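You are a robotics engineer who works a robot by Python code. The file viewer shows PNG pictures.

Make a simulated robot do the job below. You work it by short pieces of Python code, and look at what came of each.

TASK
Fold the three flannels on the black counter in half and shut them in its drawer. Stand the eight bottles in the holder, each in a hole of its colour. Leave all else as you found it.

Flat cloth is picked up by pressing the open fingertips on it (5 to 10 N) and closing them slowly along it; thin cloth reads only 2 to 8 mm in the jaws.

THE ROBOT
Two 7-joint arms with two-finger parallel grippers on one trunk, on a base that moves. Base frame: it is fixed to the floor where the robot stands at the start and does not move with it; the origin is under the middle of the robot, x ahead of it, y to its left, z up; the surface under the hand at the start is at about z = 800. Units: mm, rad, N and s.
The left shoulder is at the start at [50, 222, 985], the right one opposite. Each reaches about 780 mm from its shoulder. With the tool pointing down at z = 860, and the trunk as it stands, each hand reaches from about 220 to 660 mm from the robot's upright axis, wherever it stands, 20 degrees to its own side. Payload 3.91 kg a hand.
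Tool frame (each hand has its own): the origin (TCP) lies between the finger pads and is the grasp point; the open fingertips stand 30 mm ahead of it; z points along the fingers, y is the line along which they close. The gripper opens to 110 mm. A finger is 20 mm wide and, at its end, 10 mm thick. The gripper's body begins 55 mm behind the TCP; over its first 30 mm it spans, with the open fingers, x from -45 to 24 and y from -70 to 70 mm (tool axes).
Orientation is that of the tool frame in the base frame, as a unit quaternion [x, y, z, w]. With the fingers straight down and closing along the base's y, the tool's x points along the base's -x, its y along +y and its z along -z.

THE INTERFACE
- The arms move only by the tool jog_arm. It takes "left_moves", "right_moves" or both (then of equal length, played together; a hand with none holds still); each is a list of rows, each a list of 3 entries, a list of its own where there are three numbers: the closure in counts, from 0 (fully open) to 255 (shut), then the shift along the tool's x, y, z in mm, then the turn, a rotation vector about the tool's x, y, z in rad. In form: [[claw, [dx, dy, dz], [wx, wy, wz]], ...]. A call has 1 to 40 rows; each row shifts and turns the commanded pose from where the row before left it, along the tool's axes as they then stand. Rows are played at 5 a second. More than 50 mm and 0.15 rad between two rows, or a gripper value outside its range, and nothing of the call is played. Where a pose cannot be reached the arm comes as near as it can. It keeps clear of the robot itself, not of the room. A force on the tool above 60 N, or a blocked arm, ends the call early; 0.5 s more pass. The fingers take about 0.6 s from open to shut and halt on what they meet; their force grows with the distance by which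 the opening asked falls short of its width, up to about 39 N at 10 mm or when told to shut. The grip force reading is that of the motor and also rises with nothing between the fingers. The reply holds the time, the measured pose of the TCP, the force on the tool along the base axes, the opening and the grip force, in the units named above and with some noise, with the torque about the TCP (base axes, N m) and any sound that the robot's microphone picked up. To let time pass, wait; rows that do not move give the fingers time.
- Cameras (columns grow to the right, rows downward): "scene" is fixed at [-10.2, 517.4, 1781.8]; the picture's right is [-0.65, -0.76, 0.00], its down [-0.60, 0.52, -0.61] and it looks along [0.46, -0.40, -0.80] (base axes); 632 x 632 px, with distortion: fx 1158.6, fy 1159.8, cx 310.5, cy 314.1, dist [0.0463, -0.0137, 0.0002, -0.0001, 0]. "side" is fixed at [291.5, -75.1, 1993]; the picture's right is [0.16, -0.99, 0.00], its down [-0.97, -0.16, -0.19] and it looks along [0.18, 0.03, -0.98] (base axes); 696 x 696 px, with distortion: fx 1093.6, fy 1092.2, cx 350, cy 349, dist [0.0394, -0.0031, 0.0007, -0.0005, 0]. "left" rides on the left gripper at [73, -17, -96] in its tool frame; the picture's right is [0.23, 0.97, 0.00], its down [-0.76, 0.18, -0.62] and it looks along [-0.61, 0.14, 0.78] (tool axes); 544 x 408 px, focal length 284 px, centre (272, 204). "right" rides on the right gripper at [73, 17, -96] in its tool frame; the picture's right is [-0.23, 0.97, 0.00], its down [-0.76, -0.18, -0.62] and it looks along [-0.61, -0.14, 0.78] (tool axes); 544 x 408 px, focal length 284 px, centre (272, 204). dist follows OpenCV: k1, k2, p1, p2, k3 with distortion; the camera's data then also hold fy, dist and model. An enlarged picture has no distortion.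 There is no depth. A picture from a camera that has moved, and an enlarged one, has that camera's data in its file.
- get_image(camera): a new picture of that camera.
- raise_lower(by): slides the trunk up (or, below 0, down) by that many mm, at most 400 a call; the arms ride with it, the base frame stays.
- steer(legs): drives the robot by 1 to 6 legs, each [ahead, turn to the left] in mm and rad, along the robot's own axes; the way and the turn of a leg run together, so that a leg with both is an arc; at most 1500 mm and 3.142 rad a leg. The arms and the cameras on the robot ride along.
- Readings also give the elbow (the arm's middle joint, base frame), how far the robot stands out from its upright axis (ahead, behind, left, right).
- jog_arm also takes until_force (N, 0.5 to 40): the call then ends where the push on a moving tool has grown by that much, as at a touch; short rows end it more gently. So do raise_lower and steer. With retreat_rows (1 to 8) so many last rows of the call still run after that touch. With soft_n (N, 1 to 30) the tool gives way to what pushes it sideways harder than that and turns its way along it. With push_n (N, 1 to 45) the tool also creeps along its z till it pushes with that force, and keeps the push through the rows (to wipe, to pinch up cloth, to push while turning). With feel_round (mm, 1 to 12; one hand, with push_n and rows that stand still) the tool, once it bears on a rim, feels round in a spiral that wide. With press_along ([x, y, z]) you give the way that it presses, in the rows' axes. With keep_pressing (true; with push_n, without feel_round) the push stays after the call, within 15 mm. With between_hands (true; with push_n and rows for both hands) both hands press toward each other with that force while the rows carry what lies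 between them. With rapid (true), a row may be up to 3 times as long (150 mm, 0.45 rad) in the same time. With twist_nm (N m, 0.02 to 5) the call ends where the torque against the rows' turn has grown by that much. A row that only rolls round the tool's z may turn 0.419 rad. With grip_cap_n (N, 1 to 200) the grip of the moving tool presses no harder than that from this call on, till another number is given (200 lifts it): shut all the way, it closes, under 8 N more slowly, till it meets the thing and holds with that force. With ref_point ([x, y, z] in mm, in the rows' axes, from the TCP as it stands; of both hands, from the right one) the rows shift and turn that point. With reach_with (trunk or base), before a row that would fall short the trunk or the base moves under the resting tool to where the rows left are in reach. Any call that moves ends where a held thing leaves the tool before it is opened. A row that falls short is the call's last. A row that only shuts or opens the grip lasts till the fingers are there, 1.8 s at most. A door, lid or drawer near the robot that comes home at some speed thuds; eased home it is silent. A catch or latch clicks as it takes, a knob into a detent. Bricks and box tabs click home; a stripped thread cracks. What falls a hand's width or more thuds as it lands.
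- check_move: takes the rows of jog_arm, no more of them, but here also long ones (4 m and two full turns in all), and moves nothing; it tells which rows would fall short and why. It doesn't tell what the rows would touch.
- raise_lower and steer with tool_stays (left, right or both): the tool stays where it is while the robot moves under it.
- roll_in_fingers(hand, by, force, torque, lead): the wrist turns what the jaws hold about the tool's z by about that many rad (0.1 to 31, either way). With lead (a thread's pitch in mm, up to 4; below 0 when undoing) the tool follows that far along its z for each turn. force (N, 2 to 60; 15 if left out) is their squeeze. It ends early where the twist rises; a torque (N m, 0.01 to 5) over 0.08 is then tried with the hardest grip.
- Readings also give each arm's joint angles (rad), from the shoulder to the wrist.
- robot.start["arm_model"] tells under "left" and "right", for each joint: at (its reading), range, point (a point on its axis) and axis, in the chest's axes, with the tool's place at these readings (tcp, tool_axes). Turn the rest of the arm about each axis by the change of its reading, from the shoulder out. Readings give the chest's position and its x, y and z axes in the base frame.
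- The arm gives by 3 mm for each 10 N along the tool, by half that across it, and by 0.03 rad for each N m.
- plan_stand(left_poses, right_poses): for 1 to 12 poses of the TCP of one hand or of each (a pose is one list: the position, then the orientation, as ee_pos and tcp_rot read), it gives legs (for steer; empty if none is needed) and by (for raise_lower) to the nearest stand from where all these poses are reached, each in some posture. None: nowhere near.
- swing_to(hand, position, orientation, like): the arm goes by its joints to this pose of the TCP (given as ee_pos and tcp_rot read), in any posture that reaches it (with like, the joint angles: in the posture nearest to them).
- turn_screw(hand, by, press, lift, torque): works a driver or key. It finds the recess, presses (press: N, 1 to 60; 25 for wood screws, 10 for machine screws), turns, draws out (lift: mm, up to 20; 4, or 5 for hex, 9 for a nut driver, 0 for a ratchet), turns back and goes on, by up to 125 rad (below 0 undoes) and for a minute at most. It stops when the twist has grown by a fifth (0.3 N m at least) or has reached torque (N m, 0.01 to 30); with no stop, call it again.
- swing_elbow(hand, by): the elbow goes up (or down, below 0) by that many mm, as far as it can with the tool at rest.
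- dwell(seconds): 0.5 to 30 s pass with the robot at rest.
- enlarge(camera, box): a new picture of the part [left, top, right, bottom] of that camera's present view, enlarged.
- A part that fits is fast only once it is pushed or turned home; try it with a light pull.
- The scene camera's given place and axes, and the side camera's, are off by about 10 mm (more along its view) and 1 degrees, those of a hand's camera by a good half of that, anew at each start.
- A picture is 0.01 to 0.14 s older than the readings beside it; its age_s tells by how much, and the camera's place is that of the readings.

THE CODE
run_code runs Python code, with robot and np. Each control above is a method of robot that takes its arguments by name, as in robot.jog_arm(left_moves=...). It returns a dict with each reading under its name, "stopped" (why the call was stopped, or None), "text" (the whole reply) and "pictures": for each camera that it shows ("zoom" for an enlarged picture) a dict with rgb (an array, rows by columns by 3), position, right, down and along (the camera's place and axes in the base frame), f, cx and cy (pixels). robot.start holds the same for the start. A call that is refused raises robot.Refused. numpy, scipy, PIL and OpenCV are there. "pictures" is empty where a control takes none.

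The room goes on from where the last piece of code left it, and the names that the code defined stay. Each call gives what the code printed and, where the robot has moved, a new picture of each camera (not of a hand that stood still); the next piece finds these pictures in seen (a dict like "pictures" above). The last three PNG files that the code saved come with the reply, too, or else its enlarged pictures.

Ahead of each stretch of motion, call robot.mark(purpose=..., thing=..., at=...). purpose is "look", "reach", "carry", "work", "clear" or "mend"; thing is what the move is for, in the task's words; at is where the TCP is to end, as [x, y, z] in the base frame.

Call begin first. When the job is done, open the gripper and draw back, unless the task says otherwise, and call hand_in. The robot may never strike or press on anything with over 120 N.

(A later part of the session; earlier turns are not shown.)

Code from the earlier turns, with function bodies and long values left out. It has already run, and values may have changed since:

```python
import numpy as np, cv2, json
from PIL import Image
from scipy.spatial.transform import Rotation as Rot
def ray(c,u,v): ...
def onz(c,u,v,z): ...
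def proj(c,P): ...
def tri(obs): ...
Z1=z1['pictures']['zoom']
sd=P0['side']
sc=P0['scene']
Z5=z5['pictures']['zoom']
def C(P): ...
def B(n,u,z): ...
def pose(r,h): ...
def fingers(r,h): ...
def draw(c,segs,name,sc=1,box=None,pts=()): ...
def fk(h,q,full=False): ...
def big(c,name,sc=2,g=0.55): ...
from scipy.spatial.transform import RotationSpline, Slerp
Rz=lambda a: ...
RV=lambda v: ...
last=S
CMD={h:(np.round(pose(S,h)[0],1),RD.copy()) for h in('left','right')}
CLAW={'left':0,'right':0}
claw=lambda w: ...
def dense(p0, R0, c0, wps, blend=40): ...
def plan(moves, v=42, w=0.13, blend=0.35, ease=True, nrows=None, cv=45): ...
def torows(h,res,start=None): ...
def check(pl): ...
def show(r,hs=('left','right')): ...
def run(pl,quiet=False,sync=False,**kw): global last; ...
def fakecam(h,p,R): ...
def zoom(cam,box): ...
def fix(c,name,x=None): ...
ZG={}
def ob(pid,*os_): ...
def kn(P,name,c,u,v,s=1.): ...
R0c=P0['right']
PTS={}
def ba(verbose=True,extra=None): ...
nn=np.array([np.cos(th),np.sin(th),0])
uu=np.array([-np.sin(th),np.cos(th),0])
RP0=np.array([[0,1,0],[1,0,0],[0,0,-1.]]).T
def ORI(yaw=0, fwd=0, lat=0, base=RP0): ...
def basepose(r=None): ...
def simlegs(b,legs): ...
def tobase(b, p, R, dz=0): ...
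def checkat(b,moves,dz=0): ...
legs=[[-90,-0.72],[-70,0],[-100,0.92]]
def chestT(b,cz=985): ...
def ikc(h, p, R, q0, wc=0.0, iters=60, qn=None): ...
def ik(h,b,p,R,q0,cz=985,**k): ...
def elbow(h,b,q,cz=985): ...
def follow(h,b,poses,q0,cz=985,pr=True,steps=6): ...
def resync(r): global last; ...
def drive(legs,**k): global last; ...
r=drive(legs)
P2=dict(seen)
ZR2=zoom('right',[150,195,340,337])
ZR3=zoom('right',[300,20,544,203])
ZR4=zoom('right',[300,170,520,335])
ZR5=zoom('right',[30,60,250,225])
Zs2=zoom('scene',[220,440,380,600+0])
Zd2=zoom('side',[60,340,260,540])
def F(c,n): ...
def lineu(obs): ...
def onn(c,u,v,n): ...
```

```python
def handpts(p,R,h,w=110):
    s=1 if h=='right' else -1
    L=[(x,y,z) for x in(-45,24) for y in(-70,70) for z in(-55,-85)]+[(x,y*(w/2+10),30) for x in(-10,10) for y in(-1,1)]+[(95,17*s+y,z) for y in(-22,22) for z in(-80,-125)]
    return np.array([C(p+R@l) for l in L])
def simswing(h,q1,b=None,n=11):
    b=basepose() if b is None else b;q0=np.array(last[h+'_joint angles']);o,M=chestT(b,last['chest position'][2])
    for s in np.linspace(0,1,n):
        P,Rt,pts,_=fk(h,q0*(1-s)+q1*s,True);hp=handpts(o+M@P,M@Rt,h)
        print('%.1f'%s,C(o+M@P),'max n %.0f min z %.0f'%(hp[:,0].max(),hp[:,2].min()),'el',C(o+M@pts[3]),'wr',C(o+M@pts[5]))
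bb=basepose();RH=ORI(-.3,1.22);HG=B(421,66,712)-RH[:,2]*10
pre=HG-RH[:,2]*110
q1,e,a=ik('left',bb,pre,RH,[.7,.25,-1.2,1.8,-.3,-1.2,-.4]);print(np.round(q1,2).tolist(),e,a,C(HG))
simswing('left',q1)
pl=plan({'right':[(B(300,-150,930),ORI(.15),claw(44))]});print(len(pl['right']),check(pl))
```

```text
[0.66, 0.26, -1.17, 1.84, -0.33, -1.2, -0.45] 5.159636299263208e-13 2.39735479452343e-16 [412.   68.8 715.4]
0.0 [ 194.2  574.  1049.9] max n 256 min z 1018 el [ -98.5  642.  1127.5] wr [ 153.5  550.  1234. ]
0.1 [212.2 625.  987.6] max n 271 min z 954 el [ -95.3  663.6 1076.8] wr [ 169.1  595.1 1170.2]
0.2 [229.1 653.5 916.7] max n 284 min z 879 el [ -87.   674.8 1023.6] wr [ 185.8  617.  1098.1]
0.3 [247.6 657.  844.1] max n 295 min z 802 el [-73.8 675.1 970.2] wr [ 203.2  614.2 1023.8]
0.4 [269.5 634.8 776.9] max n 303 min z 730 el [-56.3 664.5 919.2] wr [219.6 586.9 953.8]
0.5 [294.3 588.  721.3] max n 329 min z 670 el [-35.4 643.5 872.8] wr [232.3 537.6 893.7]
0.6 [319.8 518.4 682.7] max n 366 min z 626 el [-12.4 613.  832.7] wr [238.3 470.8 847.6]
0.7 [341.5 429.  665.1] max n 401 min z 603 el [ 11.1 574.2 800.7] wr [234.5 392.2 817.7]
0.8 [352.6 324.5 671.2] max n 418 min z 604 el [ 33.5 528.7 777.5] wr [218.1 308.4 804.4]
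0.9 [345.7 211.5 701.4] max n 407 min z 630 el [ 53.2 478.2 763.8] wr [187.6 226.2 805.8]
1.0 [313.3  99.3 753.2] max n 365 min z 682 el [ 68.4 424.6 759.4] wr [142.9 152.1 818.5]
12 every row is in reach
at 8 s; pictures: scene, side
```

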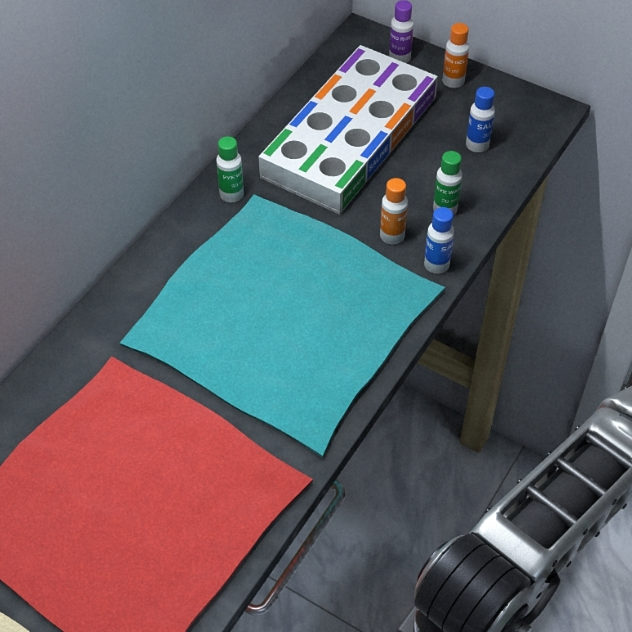

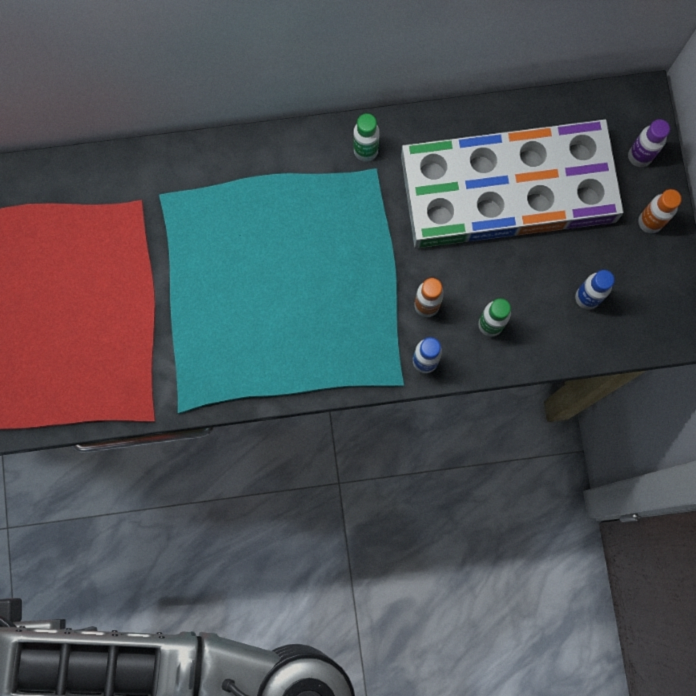

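```python
mid=Slerp([0,1],Rot.from_matrix([CMD['left'][1],RH]))
for m,s in[((220,450,800),.5),((230,380,820),.6),((200,520,820),.4),((240,330,860),.6)]:
    pl=plan({'left':[(B(*m),mid(s).as_matrix(),claw(80)),(pre,RH,claw(44))],'right':[(B(270,-70,910),ORI(.7),claw(70)),(B(300,-150,930),ORI(.15),claw(44))]},blend=.5)
    print(m,len(pl['left']),check(pl))
```

```text
(220, 450, 800) 21 left hand would fall short: row 10, 16, 17, 18, 19, 20, 21 (row 10: joint 4 at its end (1 is at the shoulder); short by 28.0 mm and 0.122 rad; another posture of the arm reaches the last pose; with reach_with the robot looks for a place from which the rows are in reach)
(230, 380, 820) 21 left hand would fall short: row 10, 11, 17, 18, 19, 20, 21 (row 10: joint 4 at its end (1 is at the shoulder); short by 27.0 mm and 0.122 rad; another posture of the arm reaches the last pose; with reach_with the robot looks for a place from which the rows are in reach)
(200, 520, 820) 21 left hand would fall short: row 9, 10 (row 9: joint 4 at its end (1 is at the shoulder); short by 19.0 mm and 0.087 rad; another posture of the arm reaches the last pose; with reach_with the robot looks for a place from which the rows are in reach)
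(240, 330, 860) 21 left hand would fall short: row 14, 15, 16, 17, 18, 19, 20, 21 (row 14: joint 1, 2 at its end (1 is at the shoulder); short by 5.0 mm and 0.017 rad; another posture of the arm reaches the last pose; with reach_with the robot looks for a place from which the rows are in reach)
at 8 s; pictures: scene, side
```

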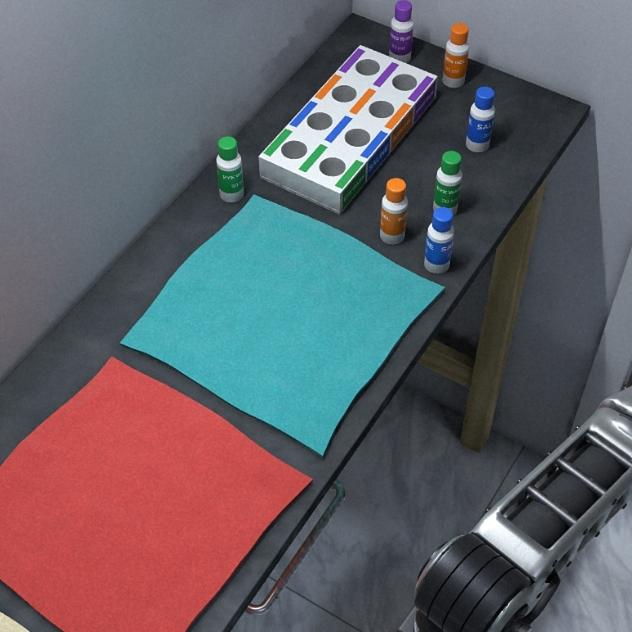

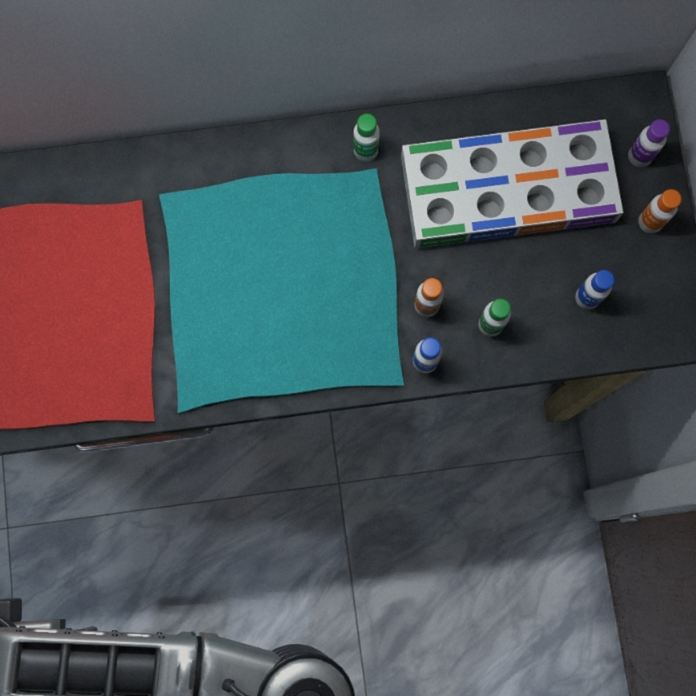

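```python
best=None
for m,s in[((225,500,770),.35),((225,520,790),.3),((235,530,800),.35),((235,540,780),.4)]:
    pl=plan({'left':[(B(*m),mid(s).as_matrix(),claw(80)),(pre,RH,claw(44))],'right':[(B(270,-70,910),ORI(.7),claw(70)),(B(300,-150,930),ORI(.15),claw(44))]},blend=.5)
    t=check(pl);print(m,len(pl['left']),t[:150], max(handpts(p,R,'left')[:,0].max() for p,R,c in pl['left']))
    if best is None and t.startswith('every'): best=pl
```

```text
(225, 500, 770) 21 left hand would fall short: row 13, 14, 15, 16, 17, 18, 19, 20 (row 13: joint 1, 2 at its end (1 is at the shoulder); short by 12.0 mm and 0.035 rad;  364.5504985373296
(225, 520, 790) 21 left hand would fall short: row 13, 14, 15, 16, 17, 18, 19, 20, 21 (row 13: joint 1, 2 at its end (1 is at the shoulder); short by 4.0 mm and 0.017 ra 364.5504985373296
(235, 530, 800) 21 left hand would fall short: row 14, 15, 16, 17, 18, 19, 20, 21 (row 14: joint 1, 2 at its end (1 is at the shoulder); short by 19.0 mm and 0.07 rad; a 364.5504985373296
(235, 540, 780) 21 every row is in reach 364.55049853732964
at 8 s; pictures: scene, side
```

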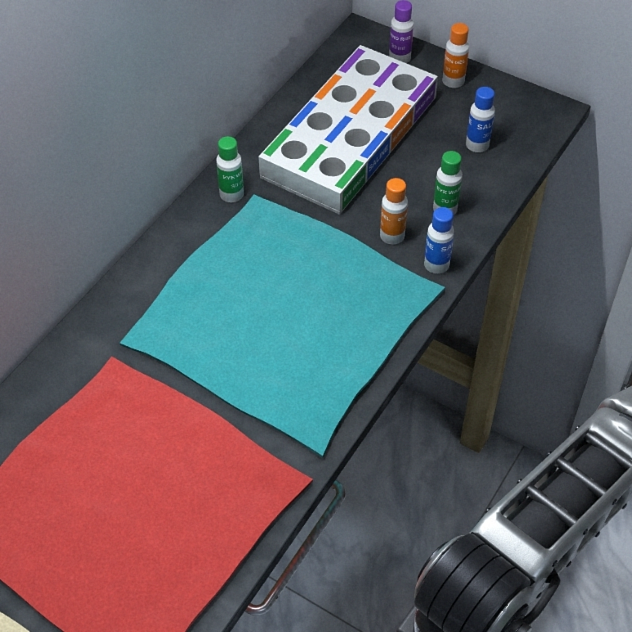

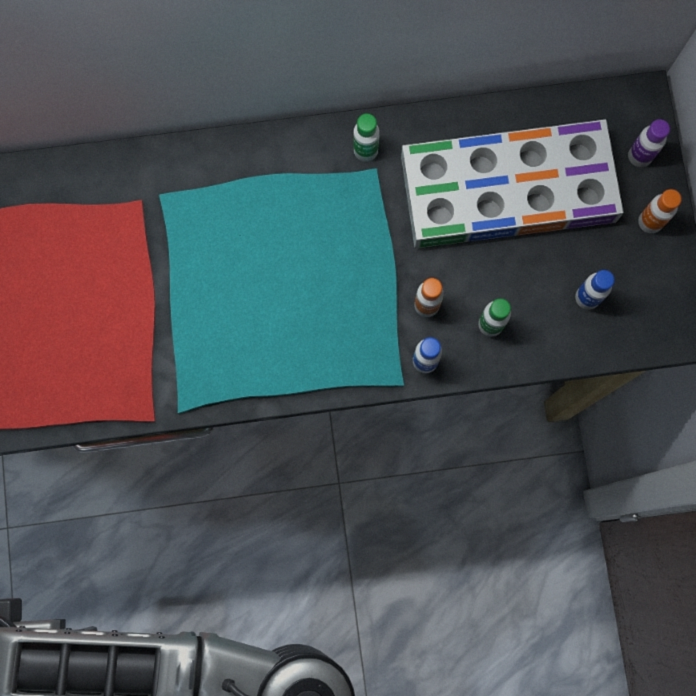

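```python
def mk(m,s): return plan({'left':[(B(*m),mid(s).as_matrix(),claw(80)),(pre,RH,claw(44))],'right':[(B(270,-70,910),ORI(.7),claw(70)),(B(300,-150,930),ORI(.15),claw(44))]},blend=.5)
for m,s in[((215,545,760),.42),((200,545,760),.42),((230,545,760),.42),((215,520,760),.42),((215,545,785),.42),((215,545,760),.34),((215,545,760),.5)]:
    print(m,s,check(mk(m,s))[:130])
```

```text
(215, 545, 760) 0.42 every row is in reach
(200, 545, 760) 0.42 every row is in reach
(230, 545, 760) 0.42 every row is in reach
(215, 520, 760) 0.42 every row is in reach
(215, 545, 785) 0.42 every row is in reach
(215, 545, 760) 0.34 every row is in reach
(215, 545, 760) 0.5 every row is in reach
at 8 s; pictures: scene, side
```

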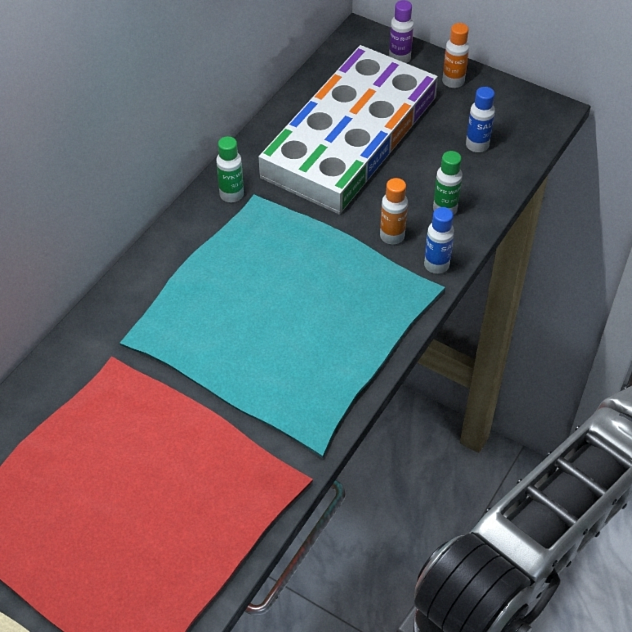

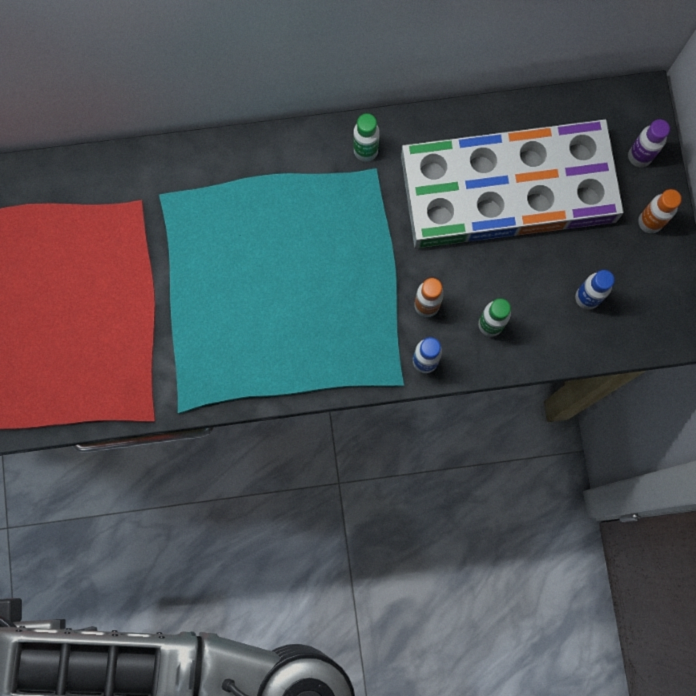

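```python
pre=HG-RH[:,2]*80
robot.mark(purpose='reach',thing='drawer handle',at=HG.tolist())
r=run(mk((215,540,765),.42))
```

```text
t 12.5 stopped None base [-228.2, 100.1, 0.216] out [570.0, 290.0, 340.0, 480.0] chest [-228.3, 101.3, 984.5]
left C [338.   89.6 743.6] err [-2.2 -1.4  0.7] rerr 0.006 F [-1.9  1.9  2.1] w 44.5 gf 0.1 q [0.838, 0.267, -1.328, 1.712, -0.267, -1.164, -0.276] el [103.  423.4 793. ]
right C [ 299.7 -150.3  930.1] err [-0.3 -0.3  0.1] rerr 0.004 F [-1.9  1.6 -1.5] w 45.0 gf 0.0 q [1.817, 0.768, -1.506, 1.342, -1.447, 1.838, -1.204] el [  49.1 -271.1 1041. ]
   left joints allow a turn about the tool's z of [4.014, -2.094]
   right joints allow a turn about the tool's z of [4.189, -1.745]
at 13 s; pictures: scene, right, left, side
```

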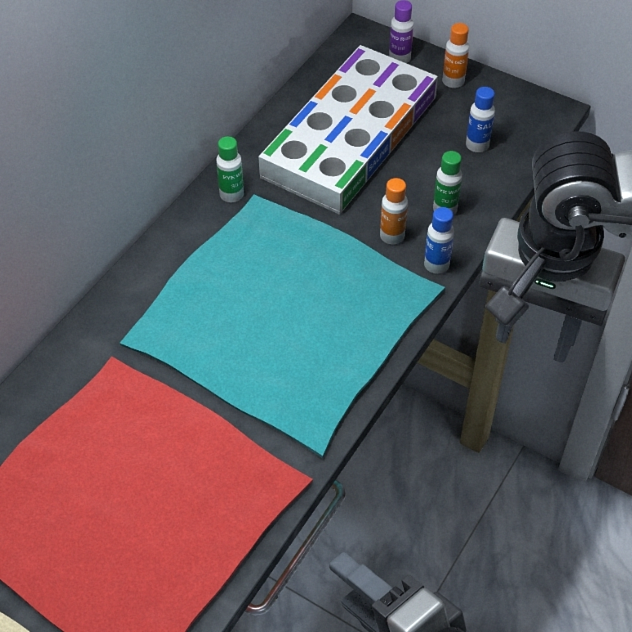

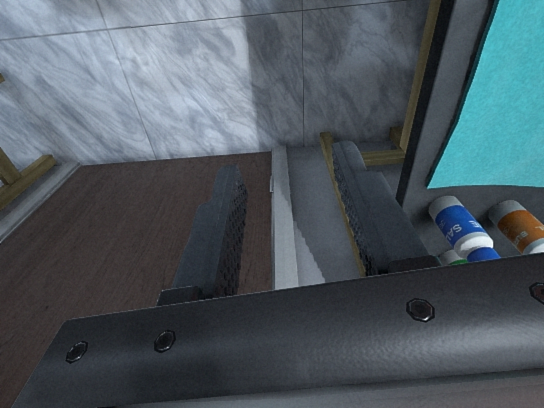

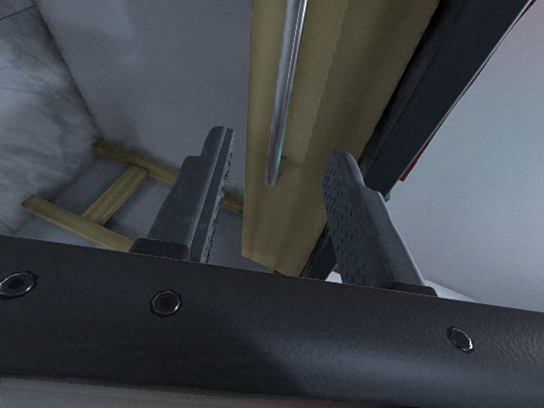

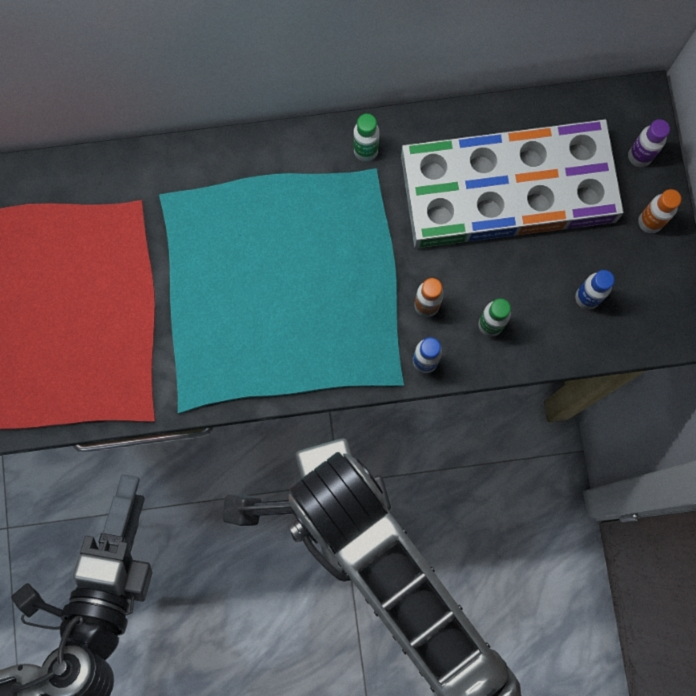

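```python
P3=dict(seen);r3=last
L3=F(P3['left'],'left')
print('bar',lineu([(L3,297,0),(L3,274,160),(F(ZR2,'right'),200,212),(F(ZR2,'right'),400,173),(F(Zs2,'scene'),356,400),(F(Zs2,'scene'),441,275),(F(Z5,'right'),300,85)]))
print('bottom',lineu([(L3,253,0),(L3,242,250),(F(ZR2,'right'),50,240),(F(ZR2,'right'),540,134),(F(Z5,'right'),100,241),(F(Z5,'right'),400,89)]))
print('front corner',C(onn(L3,242,256,455)),C(onn(L3,299,275,455)),'top',C(onn(L3,439,0,455)),C(onn(L3,370,140,455)))
print('counter edge',C(onn(L3,400,178,414)),C(onn(L3,530,0,414)),C(onn(L3,490,0,414)),C(onn(L3,370,178,414)))
segs=[(B(421,-10,712),B(421,143,712)),(B(414,-580,799),B(414,200,799))]+fingers(r3,'left')
draw(L3,segs,'a.png',2)
draw(F(P3['scene'],'scene'),fingers(r3,'left')+fingers(r3,'right'),'b.png',3,(300,280,632,632))
draw(F(P3['side'],'side'),fingers(r3,'left')+fingers(r3,'right'),'c.png',4,(50,400,250,600))
```

```text
bar (array([419.5, 712.7]), array([-0.2,  1.3, -2. , -0.2, -0.8, -0.6,  2.7]))
bottom (array([456.7, 673.9]), array([ 0. ,  0.9, -0.8, -0.9, -1. ,  1.8]))
front corner [ 455.  -260.   676.2] [ 455.  -236.6  773.3] top [455.  130.6 773.1] [455.   40.8 774.6]
counter edge [414.   53.  797.2] [414.  147.9 796.7] [414.  145.1 785.2] [414.   44.1 781.6]
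at 13 s; pictures: a.png, b.png, c.png
```

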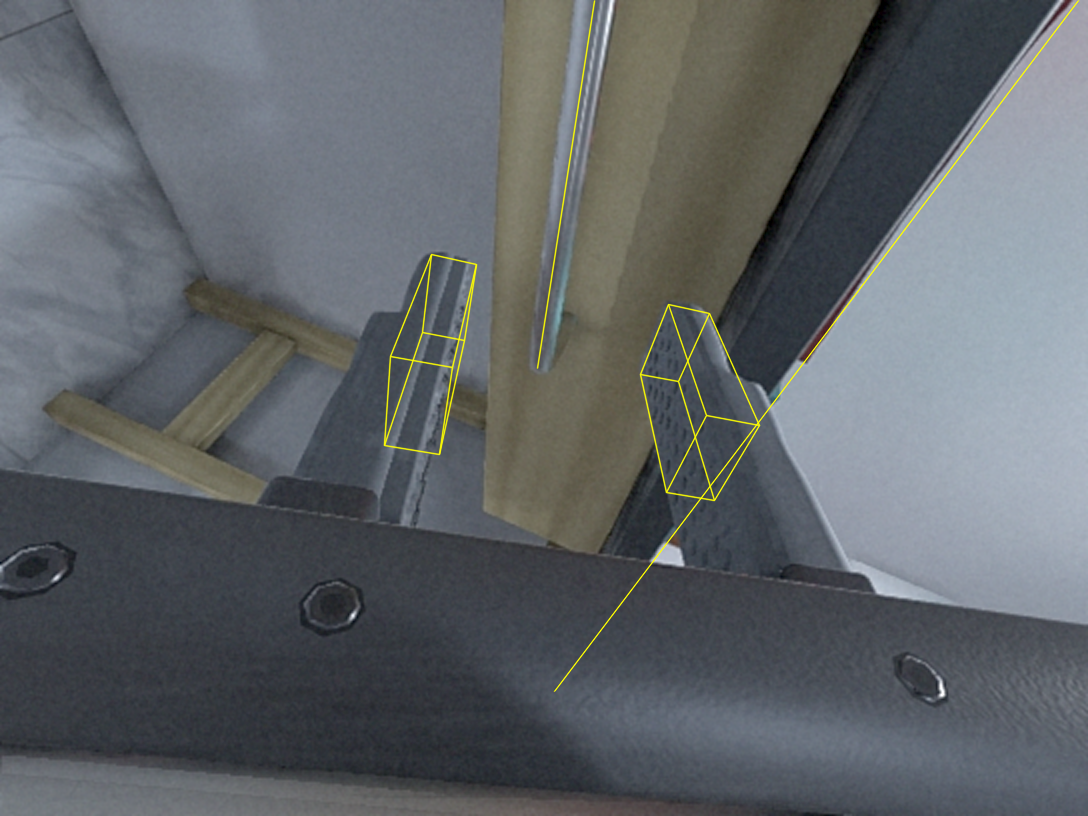

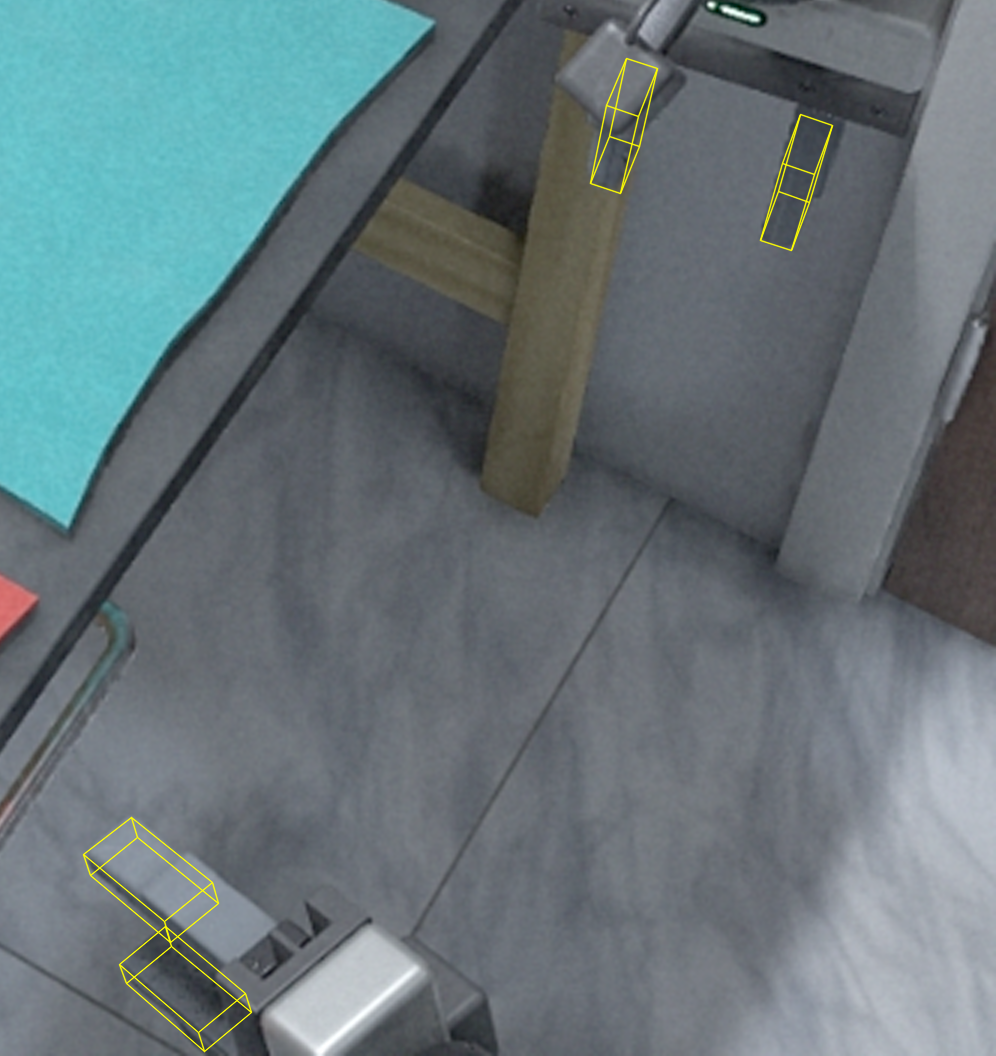

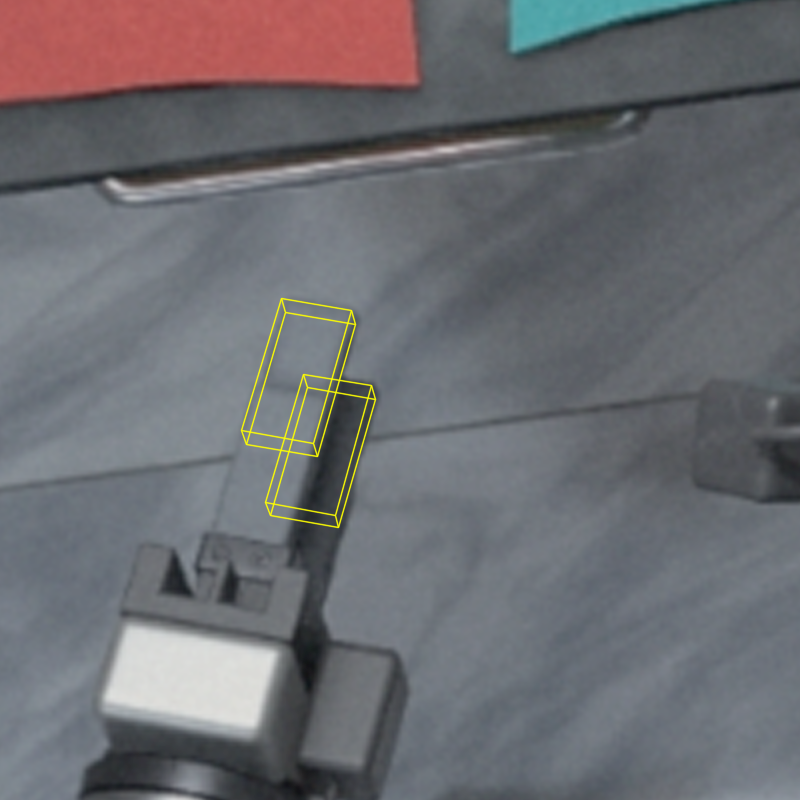

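```python
HG=B(420,66,712.5)-RH[:,2]*12
pl=plan({'left':[(HG,RH,claw(32))]},v=26)
pl['left']+=[(HG,RH,255)]
r=run(pl)
if not r['stopped'] and 6<r['left_gripper_width']<18:
    robot.mark(purpose='work',thing='drawer',at=(HG-nn*140).tolist())
    r=run({'left':[(HG-nn*d,RH,255) for d in(4,12,25,43,63,83,103,120,133,140)]},soft_n=10)
    print(r['text'])
```

```text
t 14.4 stopped None base [-228.2, 100.1, 0.216] out [640.0, 290.0, 310.0, 480.0] chest [-228.4, 101.2, 984.6]
left C [408.4  67.8 718.6] err [-0.8 -1.5  2. ] rerr 0.014 F [-2.1  0.9  2.6] w 11.2 gf 39.4 q [0.892, 0.126, -1.297, 1.318, -0.278, -0.918, -0.229] el [114.2 381.3 802. ]
   left joints allow a turn about the tool's z of [3.84, -2.094]
t 16.8 stopped None base [-228.2, 100.1, 0.216] out [570.0, 290.0, 320.0, 480.0] chest [-228.4, 101.2, 984.6]
left C [267.9  67.6 718.7] err [-1.4 -1.7  2.1] rerr 0.038 F [ 2.  -2.4  4.2] w 10.8 gf 39.1 q [0.674, 0.204, -1.374, 1.799, -0.461, -1.285, -0.227] el [ 67.9 407.9 756. ]
   left joints allow a turn about the tool's z of [4.014, -1.745]
t: 16.8
left_ee_pos: [236.5, 142.8, 718.7]
left_tcp_rot: [0.569, 0.585, 0.399, 0.418]
left_ft_force: [2.6, -1.7, 4.2]
left_torque: [-0.08, -0.14, 0.46]
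left_gripper_width: 10.8
left_grasp_force: 39.1
left_joint angles: [0.674, 0.204, -1.374, 1.799, -0.461, -1.285, -0.227]
left_elbow: [-54.0, 410.0, 756.0]
right_ee_pos: [330.4, -56.3, 930.0]
right_tcp_rot: [0.532, 0.847, 0.002, -0.001]
right_ft_force: [-1.7, -1.3, -1.3]
right_torque: [0.19, -0.39, -0.2]
right_gripper_width: 45.0
right_grasp_force: 0.1
right_joint angles: [1.817, 0.768, -1.504, 1.342, -1.447, 1.836, -1.204]
right_elbow: [126.0, -245.0, 1041.0]
left joints allow a turn about the tool's z of: [4.014, -1.745]
trunk travel left (down, up): [-227.0, 255.0]
robot x, y, heading: [-228.2, 100.1, 0.216]
stands out: [570.0, 290.0, 320.0, 480.0]
chest position: [-228.4, 101.2, 984.6]
chest axes: [[0.9762, 0.2167, 0.0001], [-0.2167, 0.9762, 0.0001], [-0.0001, -0.0001, 1.0]]
at 17 s; pictures: scene, left, side
```

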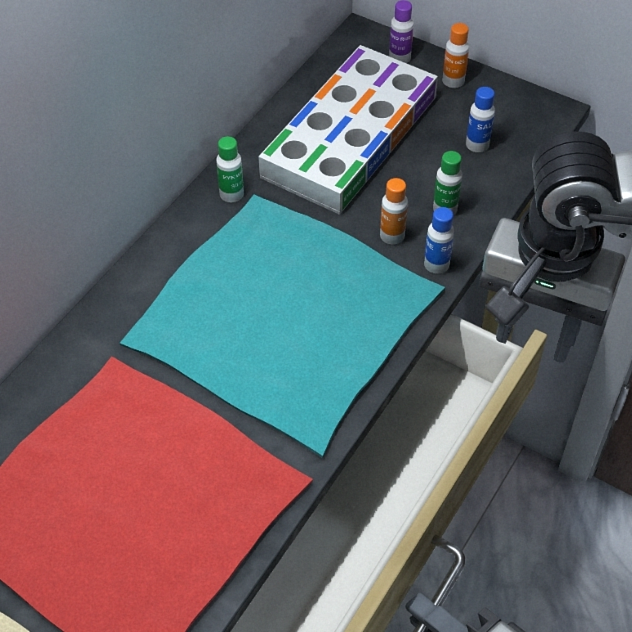

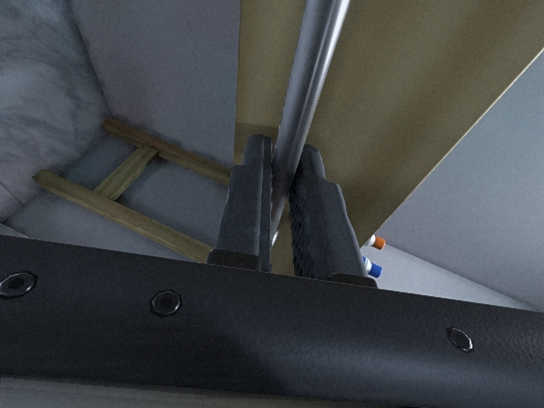

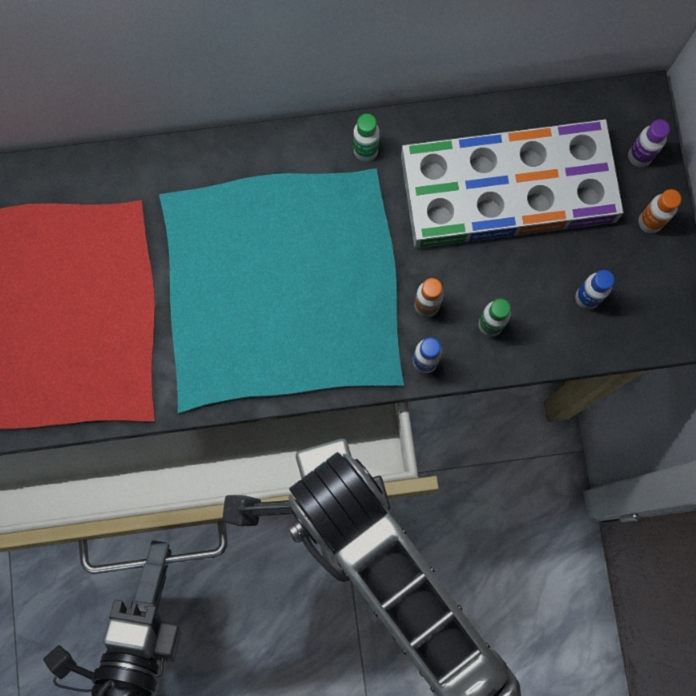

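```python
CMD['left']=pose(last,'left');p,R=CMD['left']
robot.mark(purpose='work',thing='drawer',at=(p-nn*105).tolist())
r=run({'left':[(p-nn*d,R,255) for d in np.linspace(0,105,22)[1:]]},until_force=12,sync=True)
print(r['text'][:300])
```

```text
t 21.4 stopped None base [-228.2, 100.1, 0.216] out [570.0, 290.0, 310.0, 480.0] chest [-228.1, 101.0, 985.1]
left C [162.9  67.4 718.8] err [0. 0. 0.] rerr 0.000 F [ 0.3 -6.3  1.7] w 10.8 gf 39.4 q [0.52, 0.18, -1.518, 2.007, -0.66, -1.522, -0.237] el [ 28.8 403.1 728. ]
   left joints allow a turn about the tool's z of [4.014, -1.222]
t: 21.4
left_ee_pos: [136.1, 112.0, 718.8]
left_tcp_rot: [0.569, 0.586, 0.397, 0.419]
left_ft_force: [2.1, -5.9, 1.7]
left_torque: [-0.17, -0.3, 0.54]
left_gripper_width: 10.8
left_grasp_force: 39.4
left_joint angles: [0.52, 0.18, -1.518, 2.007, -0.66, -1.522, -0.237]
left_elbow: [-90.0, 394.0, 728.
at 21 s; pictures: scene, left, side
```

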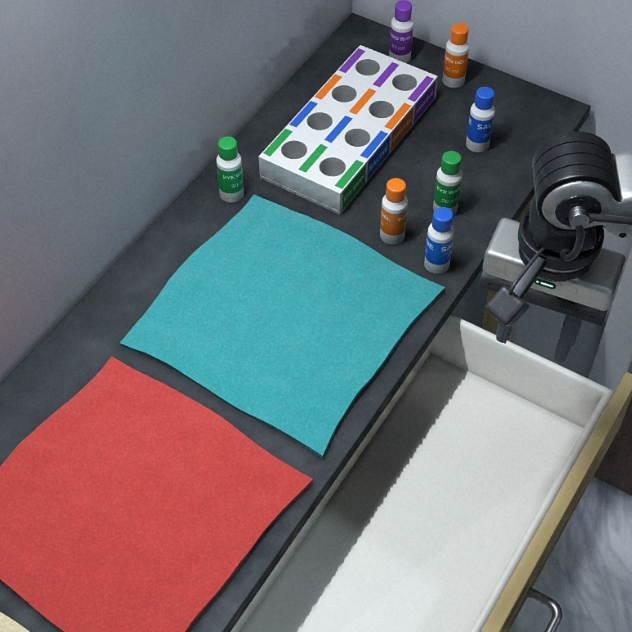

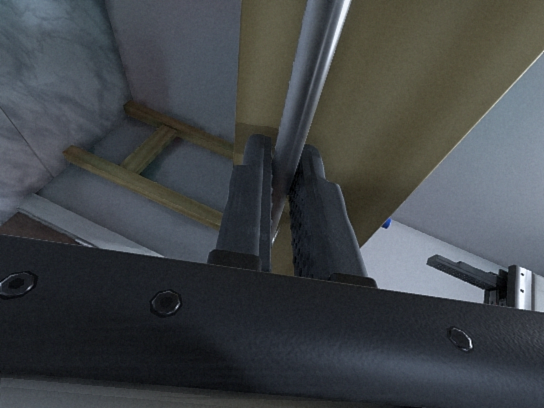

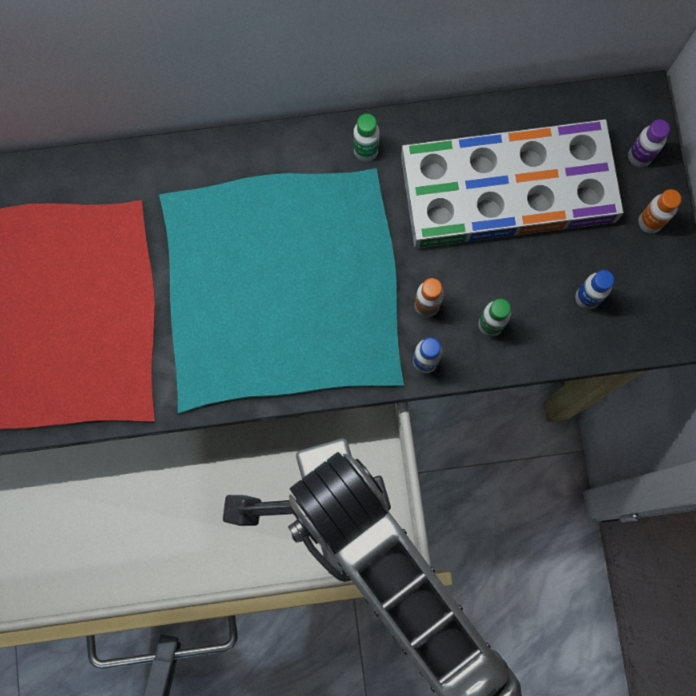

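```python
P4=dict(seen)
Zs4=zoom('scene',[402,290,632,520]);Zd4=zoom('side',[270,390,490,610])
Image.fromarray(np.hstack([big(Zs4,None,1,1.0),big(Zd4,None,1,1.0)[:632]])).save('b.png')
```

```text
at 21 s; pictures: b.png
```

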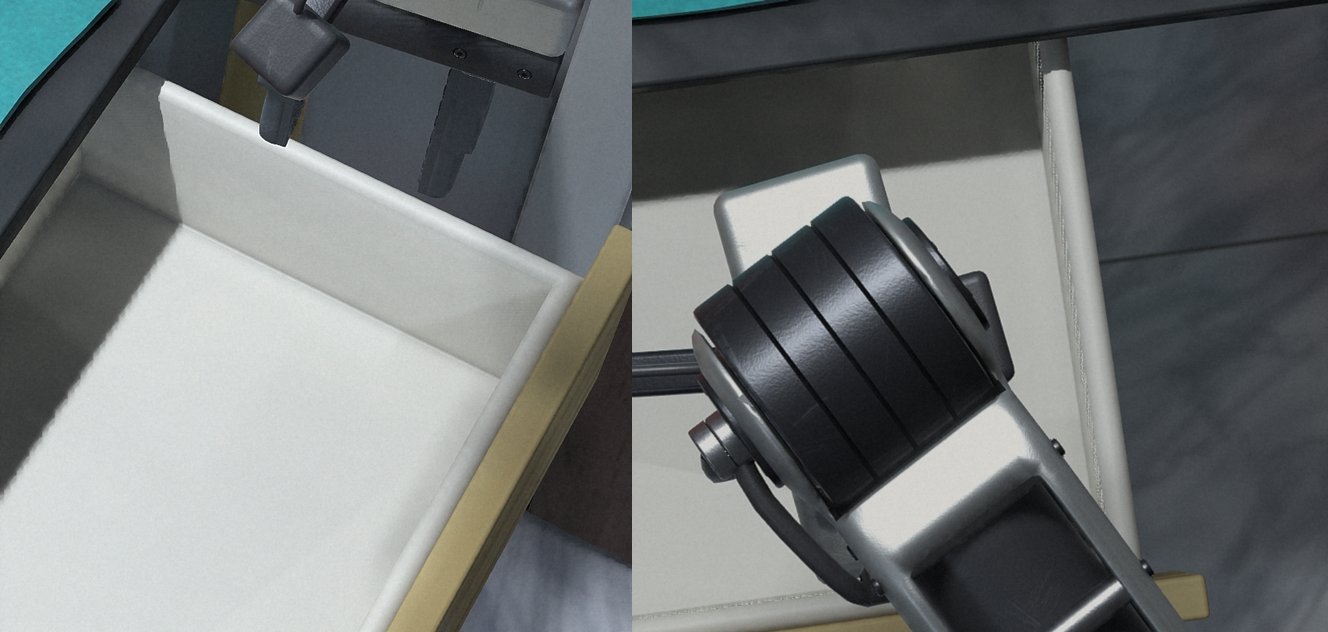

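```python
def linen(obs):
    A=[];bb=[]
    for c,u,v in obs:
        o,d=ray(c,u,v);m=np.cross(nn,d);m/=np.linalg.norm(m);A.append([m@uu,m[2]]);bb.append(m@o)
    A=np.array(A);s=np.linalg.lstsq(A,bb,rcond=None)[0];return s,A@s-bb
s4=F(Zs4,'scene');d4=F(Zd4,'side')
print('floor/side line',linen([(s4,182,223),(s4,497,379),(d4,1040-632,150),(d4,1088-632,480)]))
print('rim outer',linen([(s4,200,97),(s4,540,255),(d4,1072-632,80),(d4,1133-632,500)]))
print('back corner',C(onz(s4,82,172,690)),'front inner rim',C(onz(s4,548,290,755)),C(onz(d4,100,606,755)),'front top',C(tri([(s4,620,226),(d4,1203-632,575)])[0]))
# robot's front from the start pictures
print('head',C(onz(F(sd,'side'),165,594,1350)),onz(F(sd,'side'),165,594,1350),onz(F(sd,'side'),165,594,1200))
big(sd,None);im=big(sd,None,3,.7)[1650:,:1300];Image.fromarray(im).save('a.png')
im=big(sc,None,3,.7)[400:,1450:];Image.fromarray(im).save('b.png')
```

```text
floor/side line (array([-231.2,  688.2]), array([ 0.2, -0.2, -0.3,  0.3]))
rim outer (array([-241.7,  761.3]), array([-0.7,  0.7, -0.2,  0.2]))
back corner [ 432.5 -231.1  690. ] front inner rim [ 236.3 -233.7  755. ] [235.3 -98.5 755. ] front top [ 223.8 -261.3  774.5]
head [ 250.1  -48.6 1350. ] [ 253.3   26.5 1350. ] [ 244.    50.1 1200. ]
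at 21 s; pictures: a.png, b.png
```

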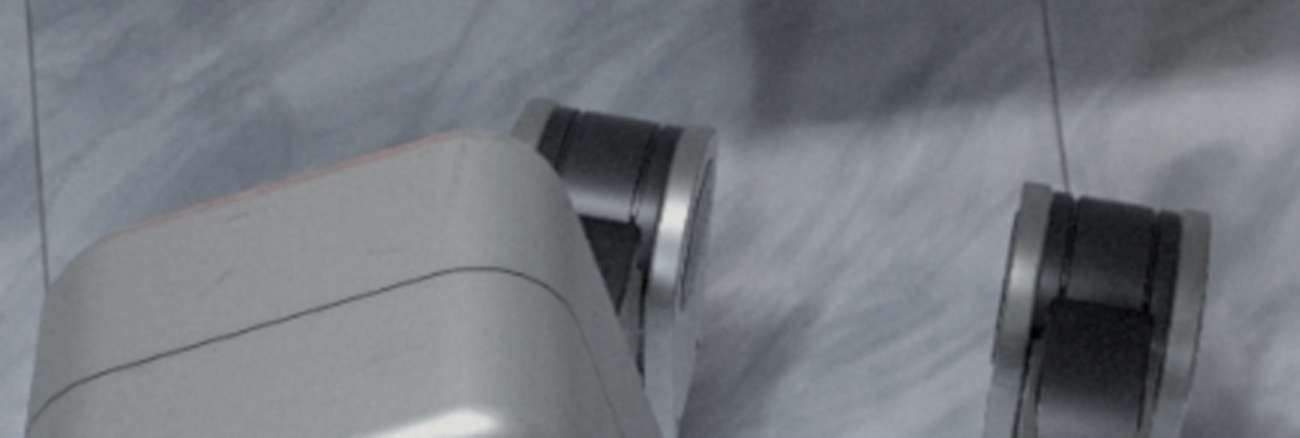

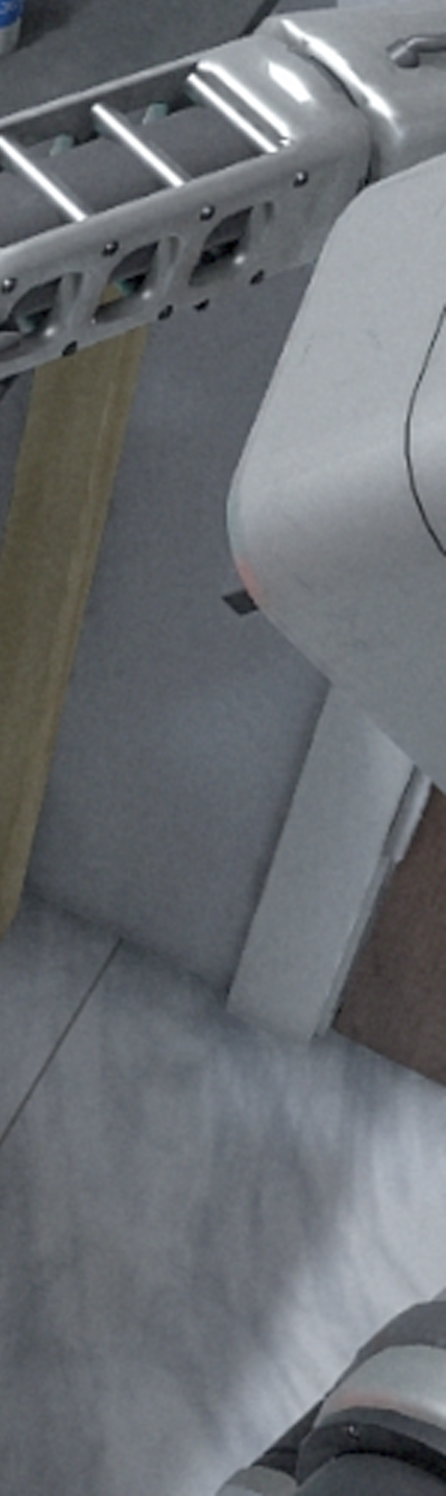

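```python
bb=basepose();o,M=chestT(bb)
ds=F(sd,'side')
for z in(100,250,350,450,550,650):
    a,b_=onz(ds,205,600,z),onz(ds,370,628,z);print(z,(a+b_)/2,onz(ds,210,584,z)[0],onz(ds,372,612,z)[0])
print('picture bottom at z=720',onz(ds,260,695,720),onz(ds,330,695,720))
# probe: left hand pointing to the right, moved toward the trunk at drawer height
Rr_=M@Rz(-1.5)@RV([0,-1.4,0])@RP0
for x_ in(220,180,150,120):
    print(x_,robot.check_move(left_moves=torows('left',[(o+M@[260,-20,-273],Rr_,0),(o+M@[x_,-20,-273],Rr_,0)]))['text'][:150])
p,R=CMD['left'];p1=p-R[:,2]*45
for m,O in[((130,130,830),ORI(-.7,.9)),((150,200,830),ORI(-.5,.8)),((170,150,880),ORI(-.6,1.0)),((170,60,900),ORI(-.9,1.0)),((200,200,900),ORI(-.3,1.0))]:
    pl=plan({'left':[(p1,R,claw(44)),(B(*m),O,None),(B(300,40,930),ORI(.15),None)]})
    print(m,len(pl['left']),check(pl)[:170])
```

```text
100 [176.9  14.5 100. ] 203.90787066559392 203.24612114462167
250 [186.2   7.5 250. ] 210.98960701968446 210.38040775480562
350 [192.3   2.8 350. ] 215.71076458907814 215.13659882826155
450 [198.5  -1.9 450. ] 220.43192215847182 219.8927899017175
550 [204.6  -6.6 550. ] 225.15307972786547 224.64898097517346
650 [210.8 -11.3 650. ] 229.87423729725916 229.40517204862942
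picture bottom at z=720 [124.3   0.  720. ] [137.  -76.6 720. ]
220 every row is in reach
180 every row is in reach
150 left hand would fall short: row 2 (row 2: the arm would meet the robot's body; short by 3.0 mm and 0.0 rad; no clear posture reaches the last pose fro
120 left hand would fall short: row 2 (row 2: the arm would meet the robot's body; short by 34.0 mm and 0.0 rad; no clear posture reaches the last pose fr
(130, 130, 830) 18 every row is in reach
(150, 200, 830) 16 left hand would fall short: row 6, 7 (row 6: joint 4 at its end (1 is at the shoulder); short by 24.0 mm and 0.07 rad; another posture of the arm reaches the last pose; w
(170, 150, 880) 18 every row is in reach
(170, 60, 900) 20 every row is in reach
(200, 200, 900) 18 every row is in reach
at 21 s; pictures: scene, side
```

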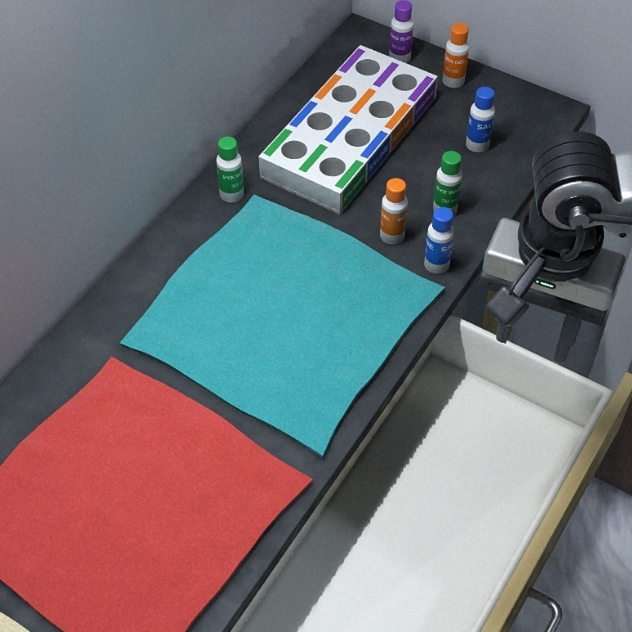

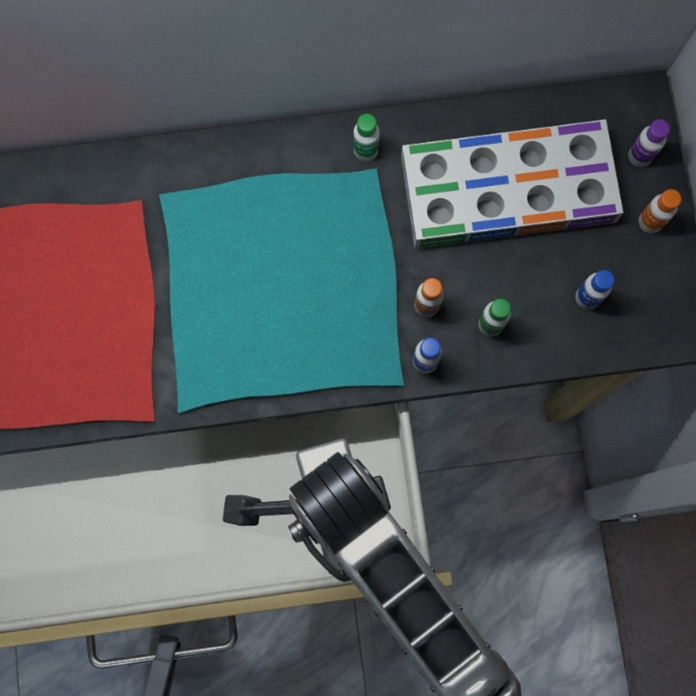

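```python
p,R=CMD['left'];p1=p-R[:,2]*48
CLAW['left']=claw(36)
pl=plan({'left':[(p1,R,claw(44)),(B(160,140,880),ORI(-.6,1.0),None),(B(300,45,930),ORI(.15),None)]})
pl['left']=[(p,R,claw(36))]+pl['left']
t=check(pl);print(t)
for q,Q,c in pl['left'][:9]:
    hp=handpts(q,Q,'left',44);print(C(q),'max n',hp[:,0].max().round(),hp[hp[:,0].argmax()])
if t.startswith('every'):
    robot.mark(purpose='clear',thing='drawer handle',at=B(300,45,930).tolist())
    r=run(pl)
```

```text
every row is in reach
[162.9  67.4 718.8] max n 203.0 [203.3  66.4 738.5]
[144.2  73.4 725.7] max n 185.0 [184.6  72.4 745.5]
[123.4  86.4 747.8] max n 164.0 [164.1  84.1 766.8]
[133.7 101.5 785.1] max n 175.0 [174.9  95.3 801.9]
[144.  116.7 822.4] max n 185.0 [185.4 106.6 837. ]
[154.9 128.7 855.8] max n 196.0 [196.  114.9 867.9]
[167.3 131.7 877.6] max n 209.0 [209.1 117.2 886.2]
[181.4 125.5 887.6] max n 225.0 [224.6 113.9 891.5]
[196.  115.6 892.9] max n 240.0 [240.2 107.1 891.9]
t 25.9 stopped None base [-228.2, 100.1, 0.216] out [570.0, 290.0, 290.0, 480.0] chest [-228.3, 101.2, 985.8]
left C [299.1  40.7 928.8] err [-0.9 -4.3 -1.2] rerr 0.031 F [-1.7  1.  -0.5] w 44.3 gf 0.0 q [1.676, -0.269, -1.126, 0.738, 1.307, -1.95, -0.37] el [ 149.5  263.9 1024. ]
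   left joints allow a turn about the tool's z of [2.618, -3.316]
at 26 s; pictures: scene, left, side
```

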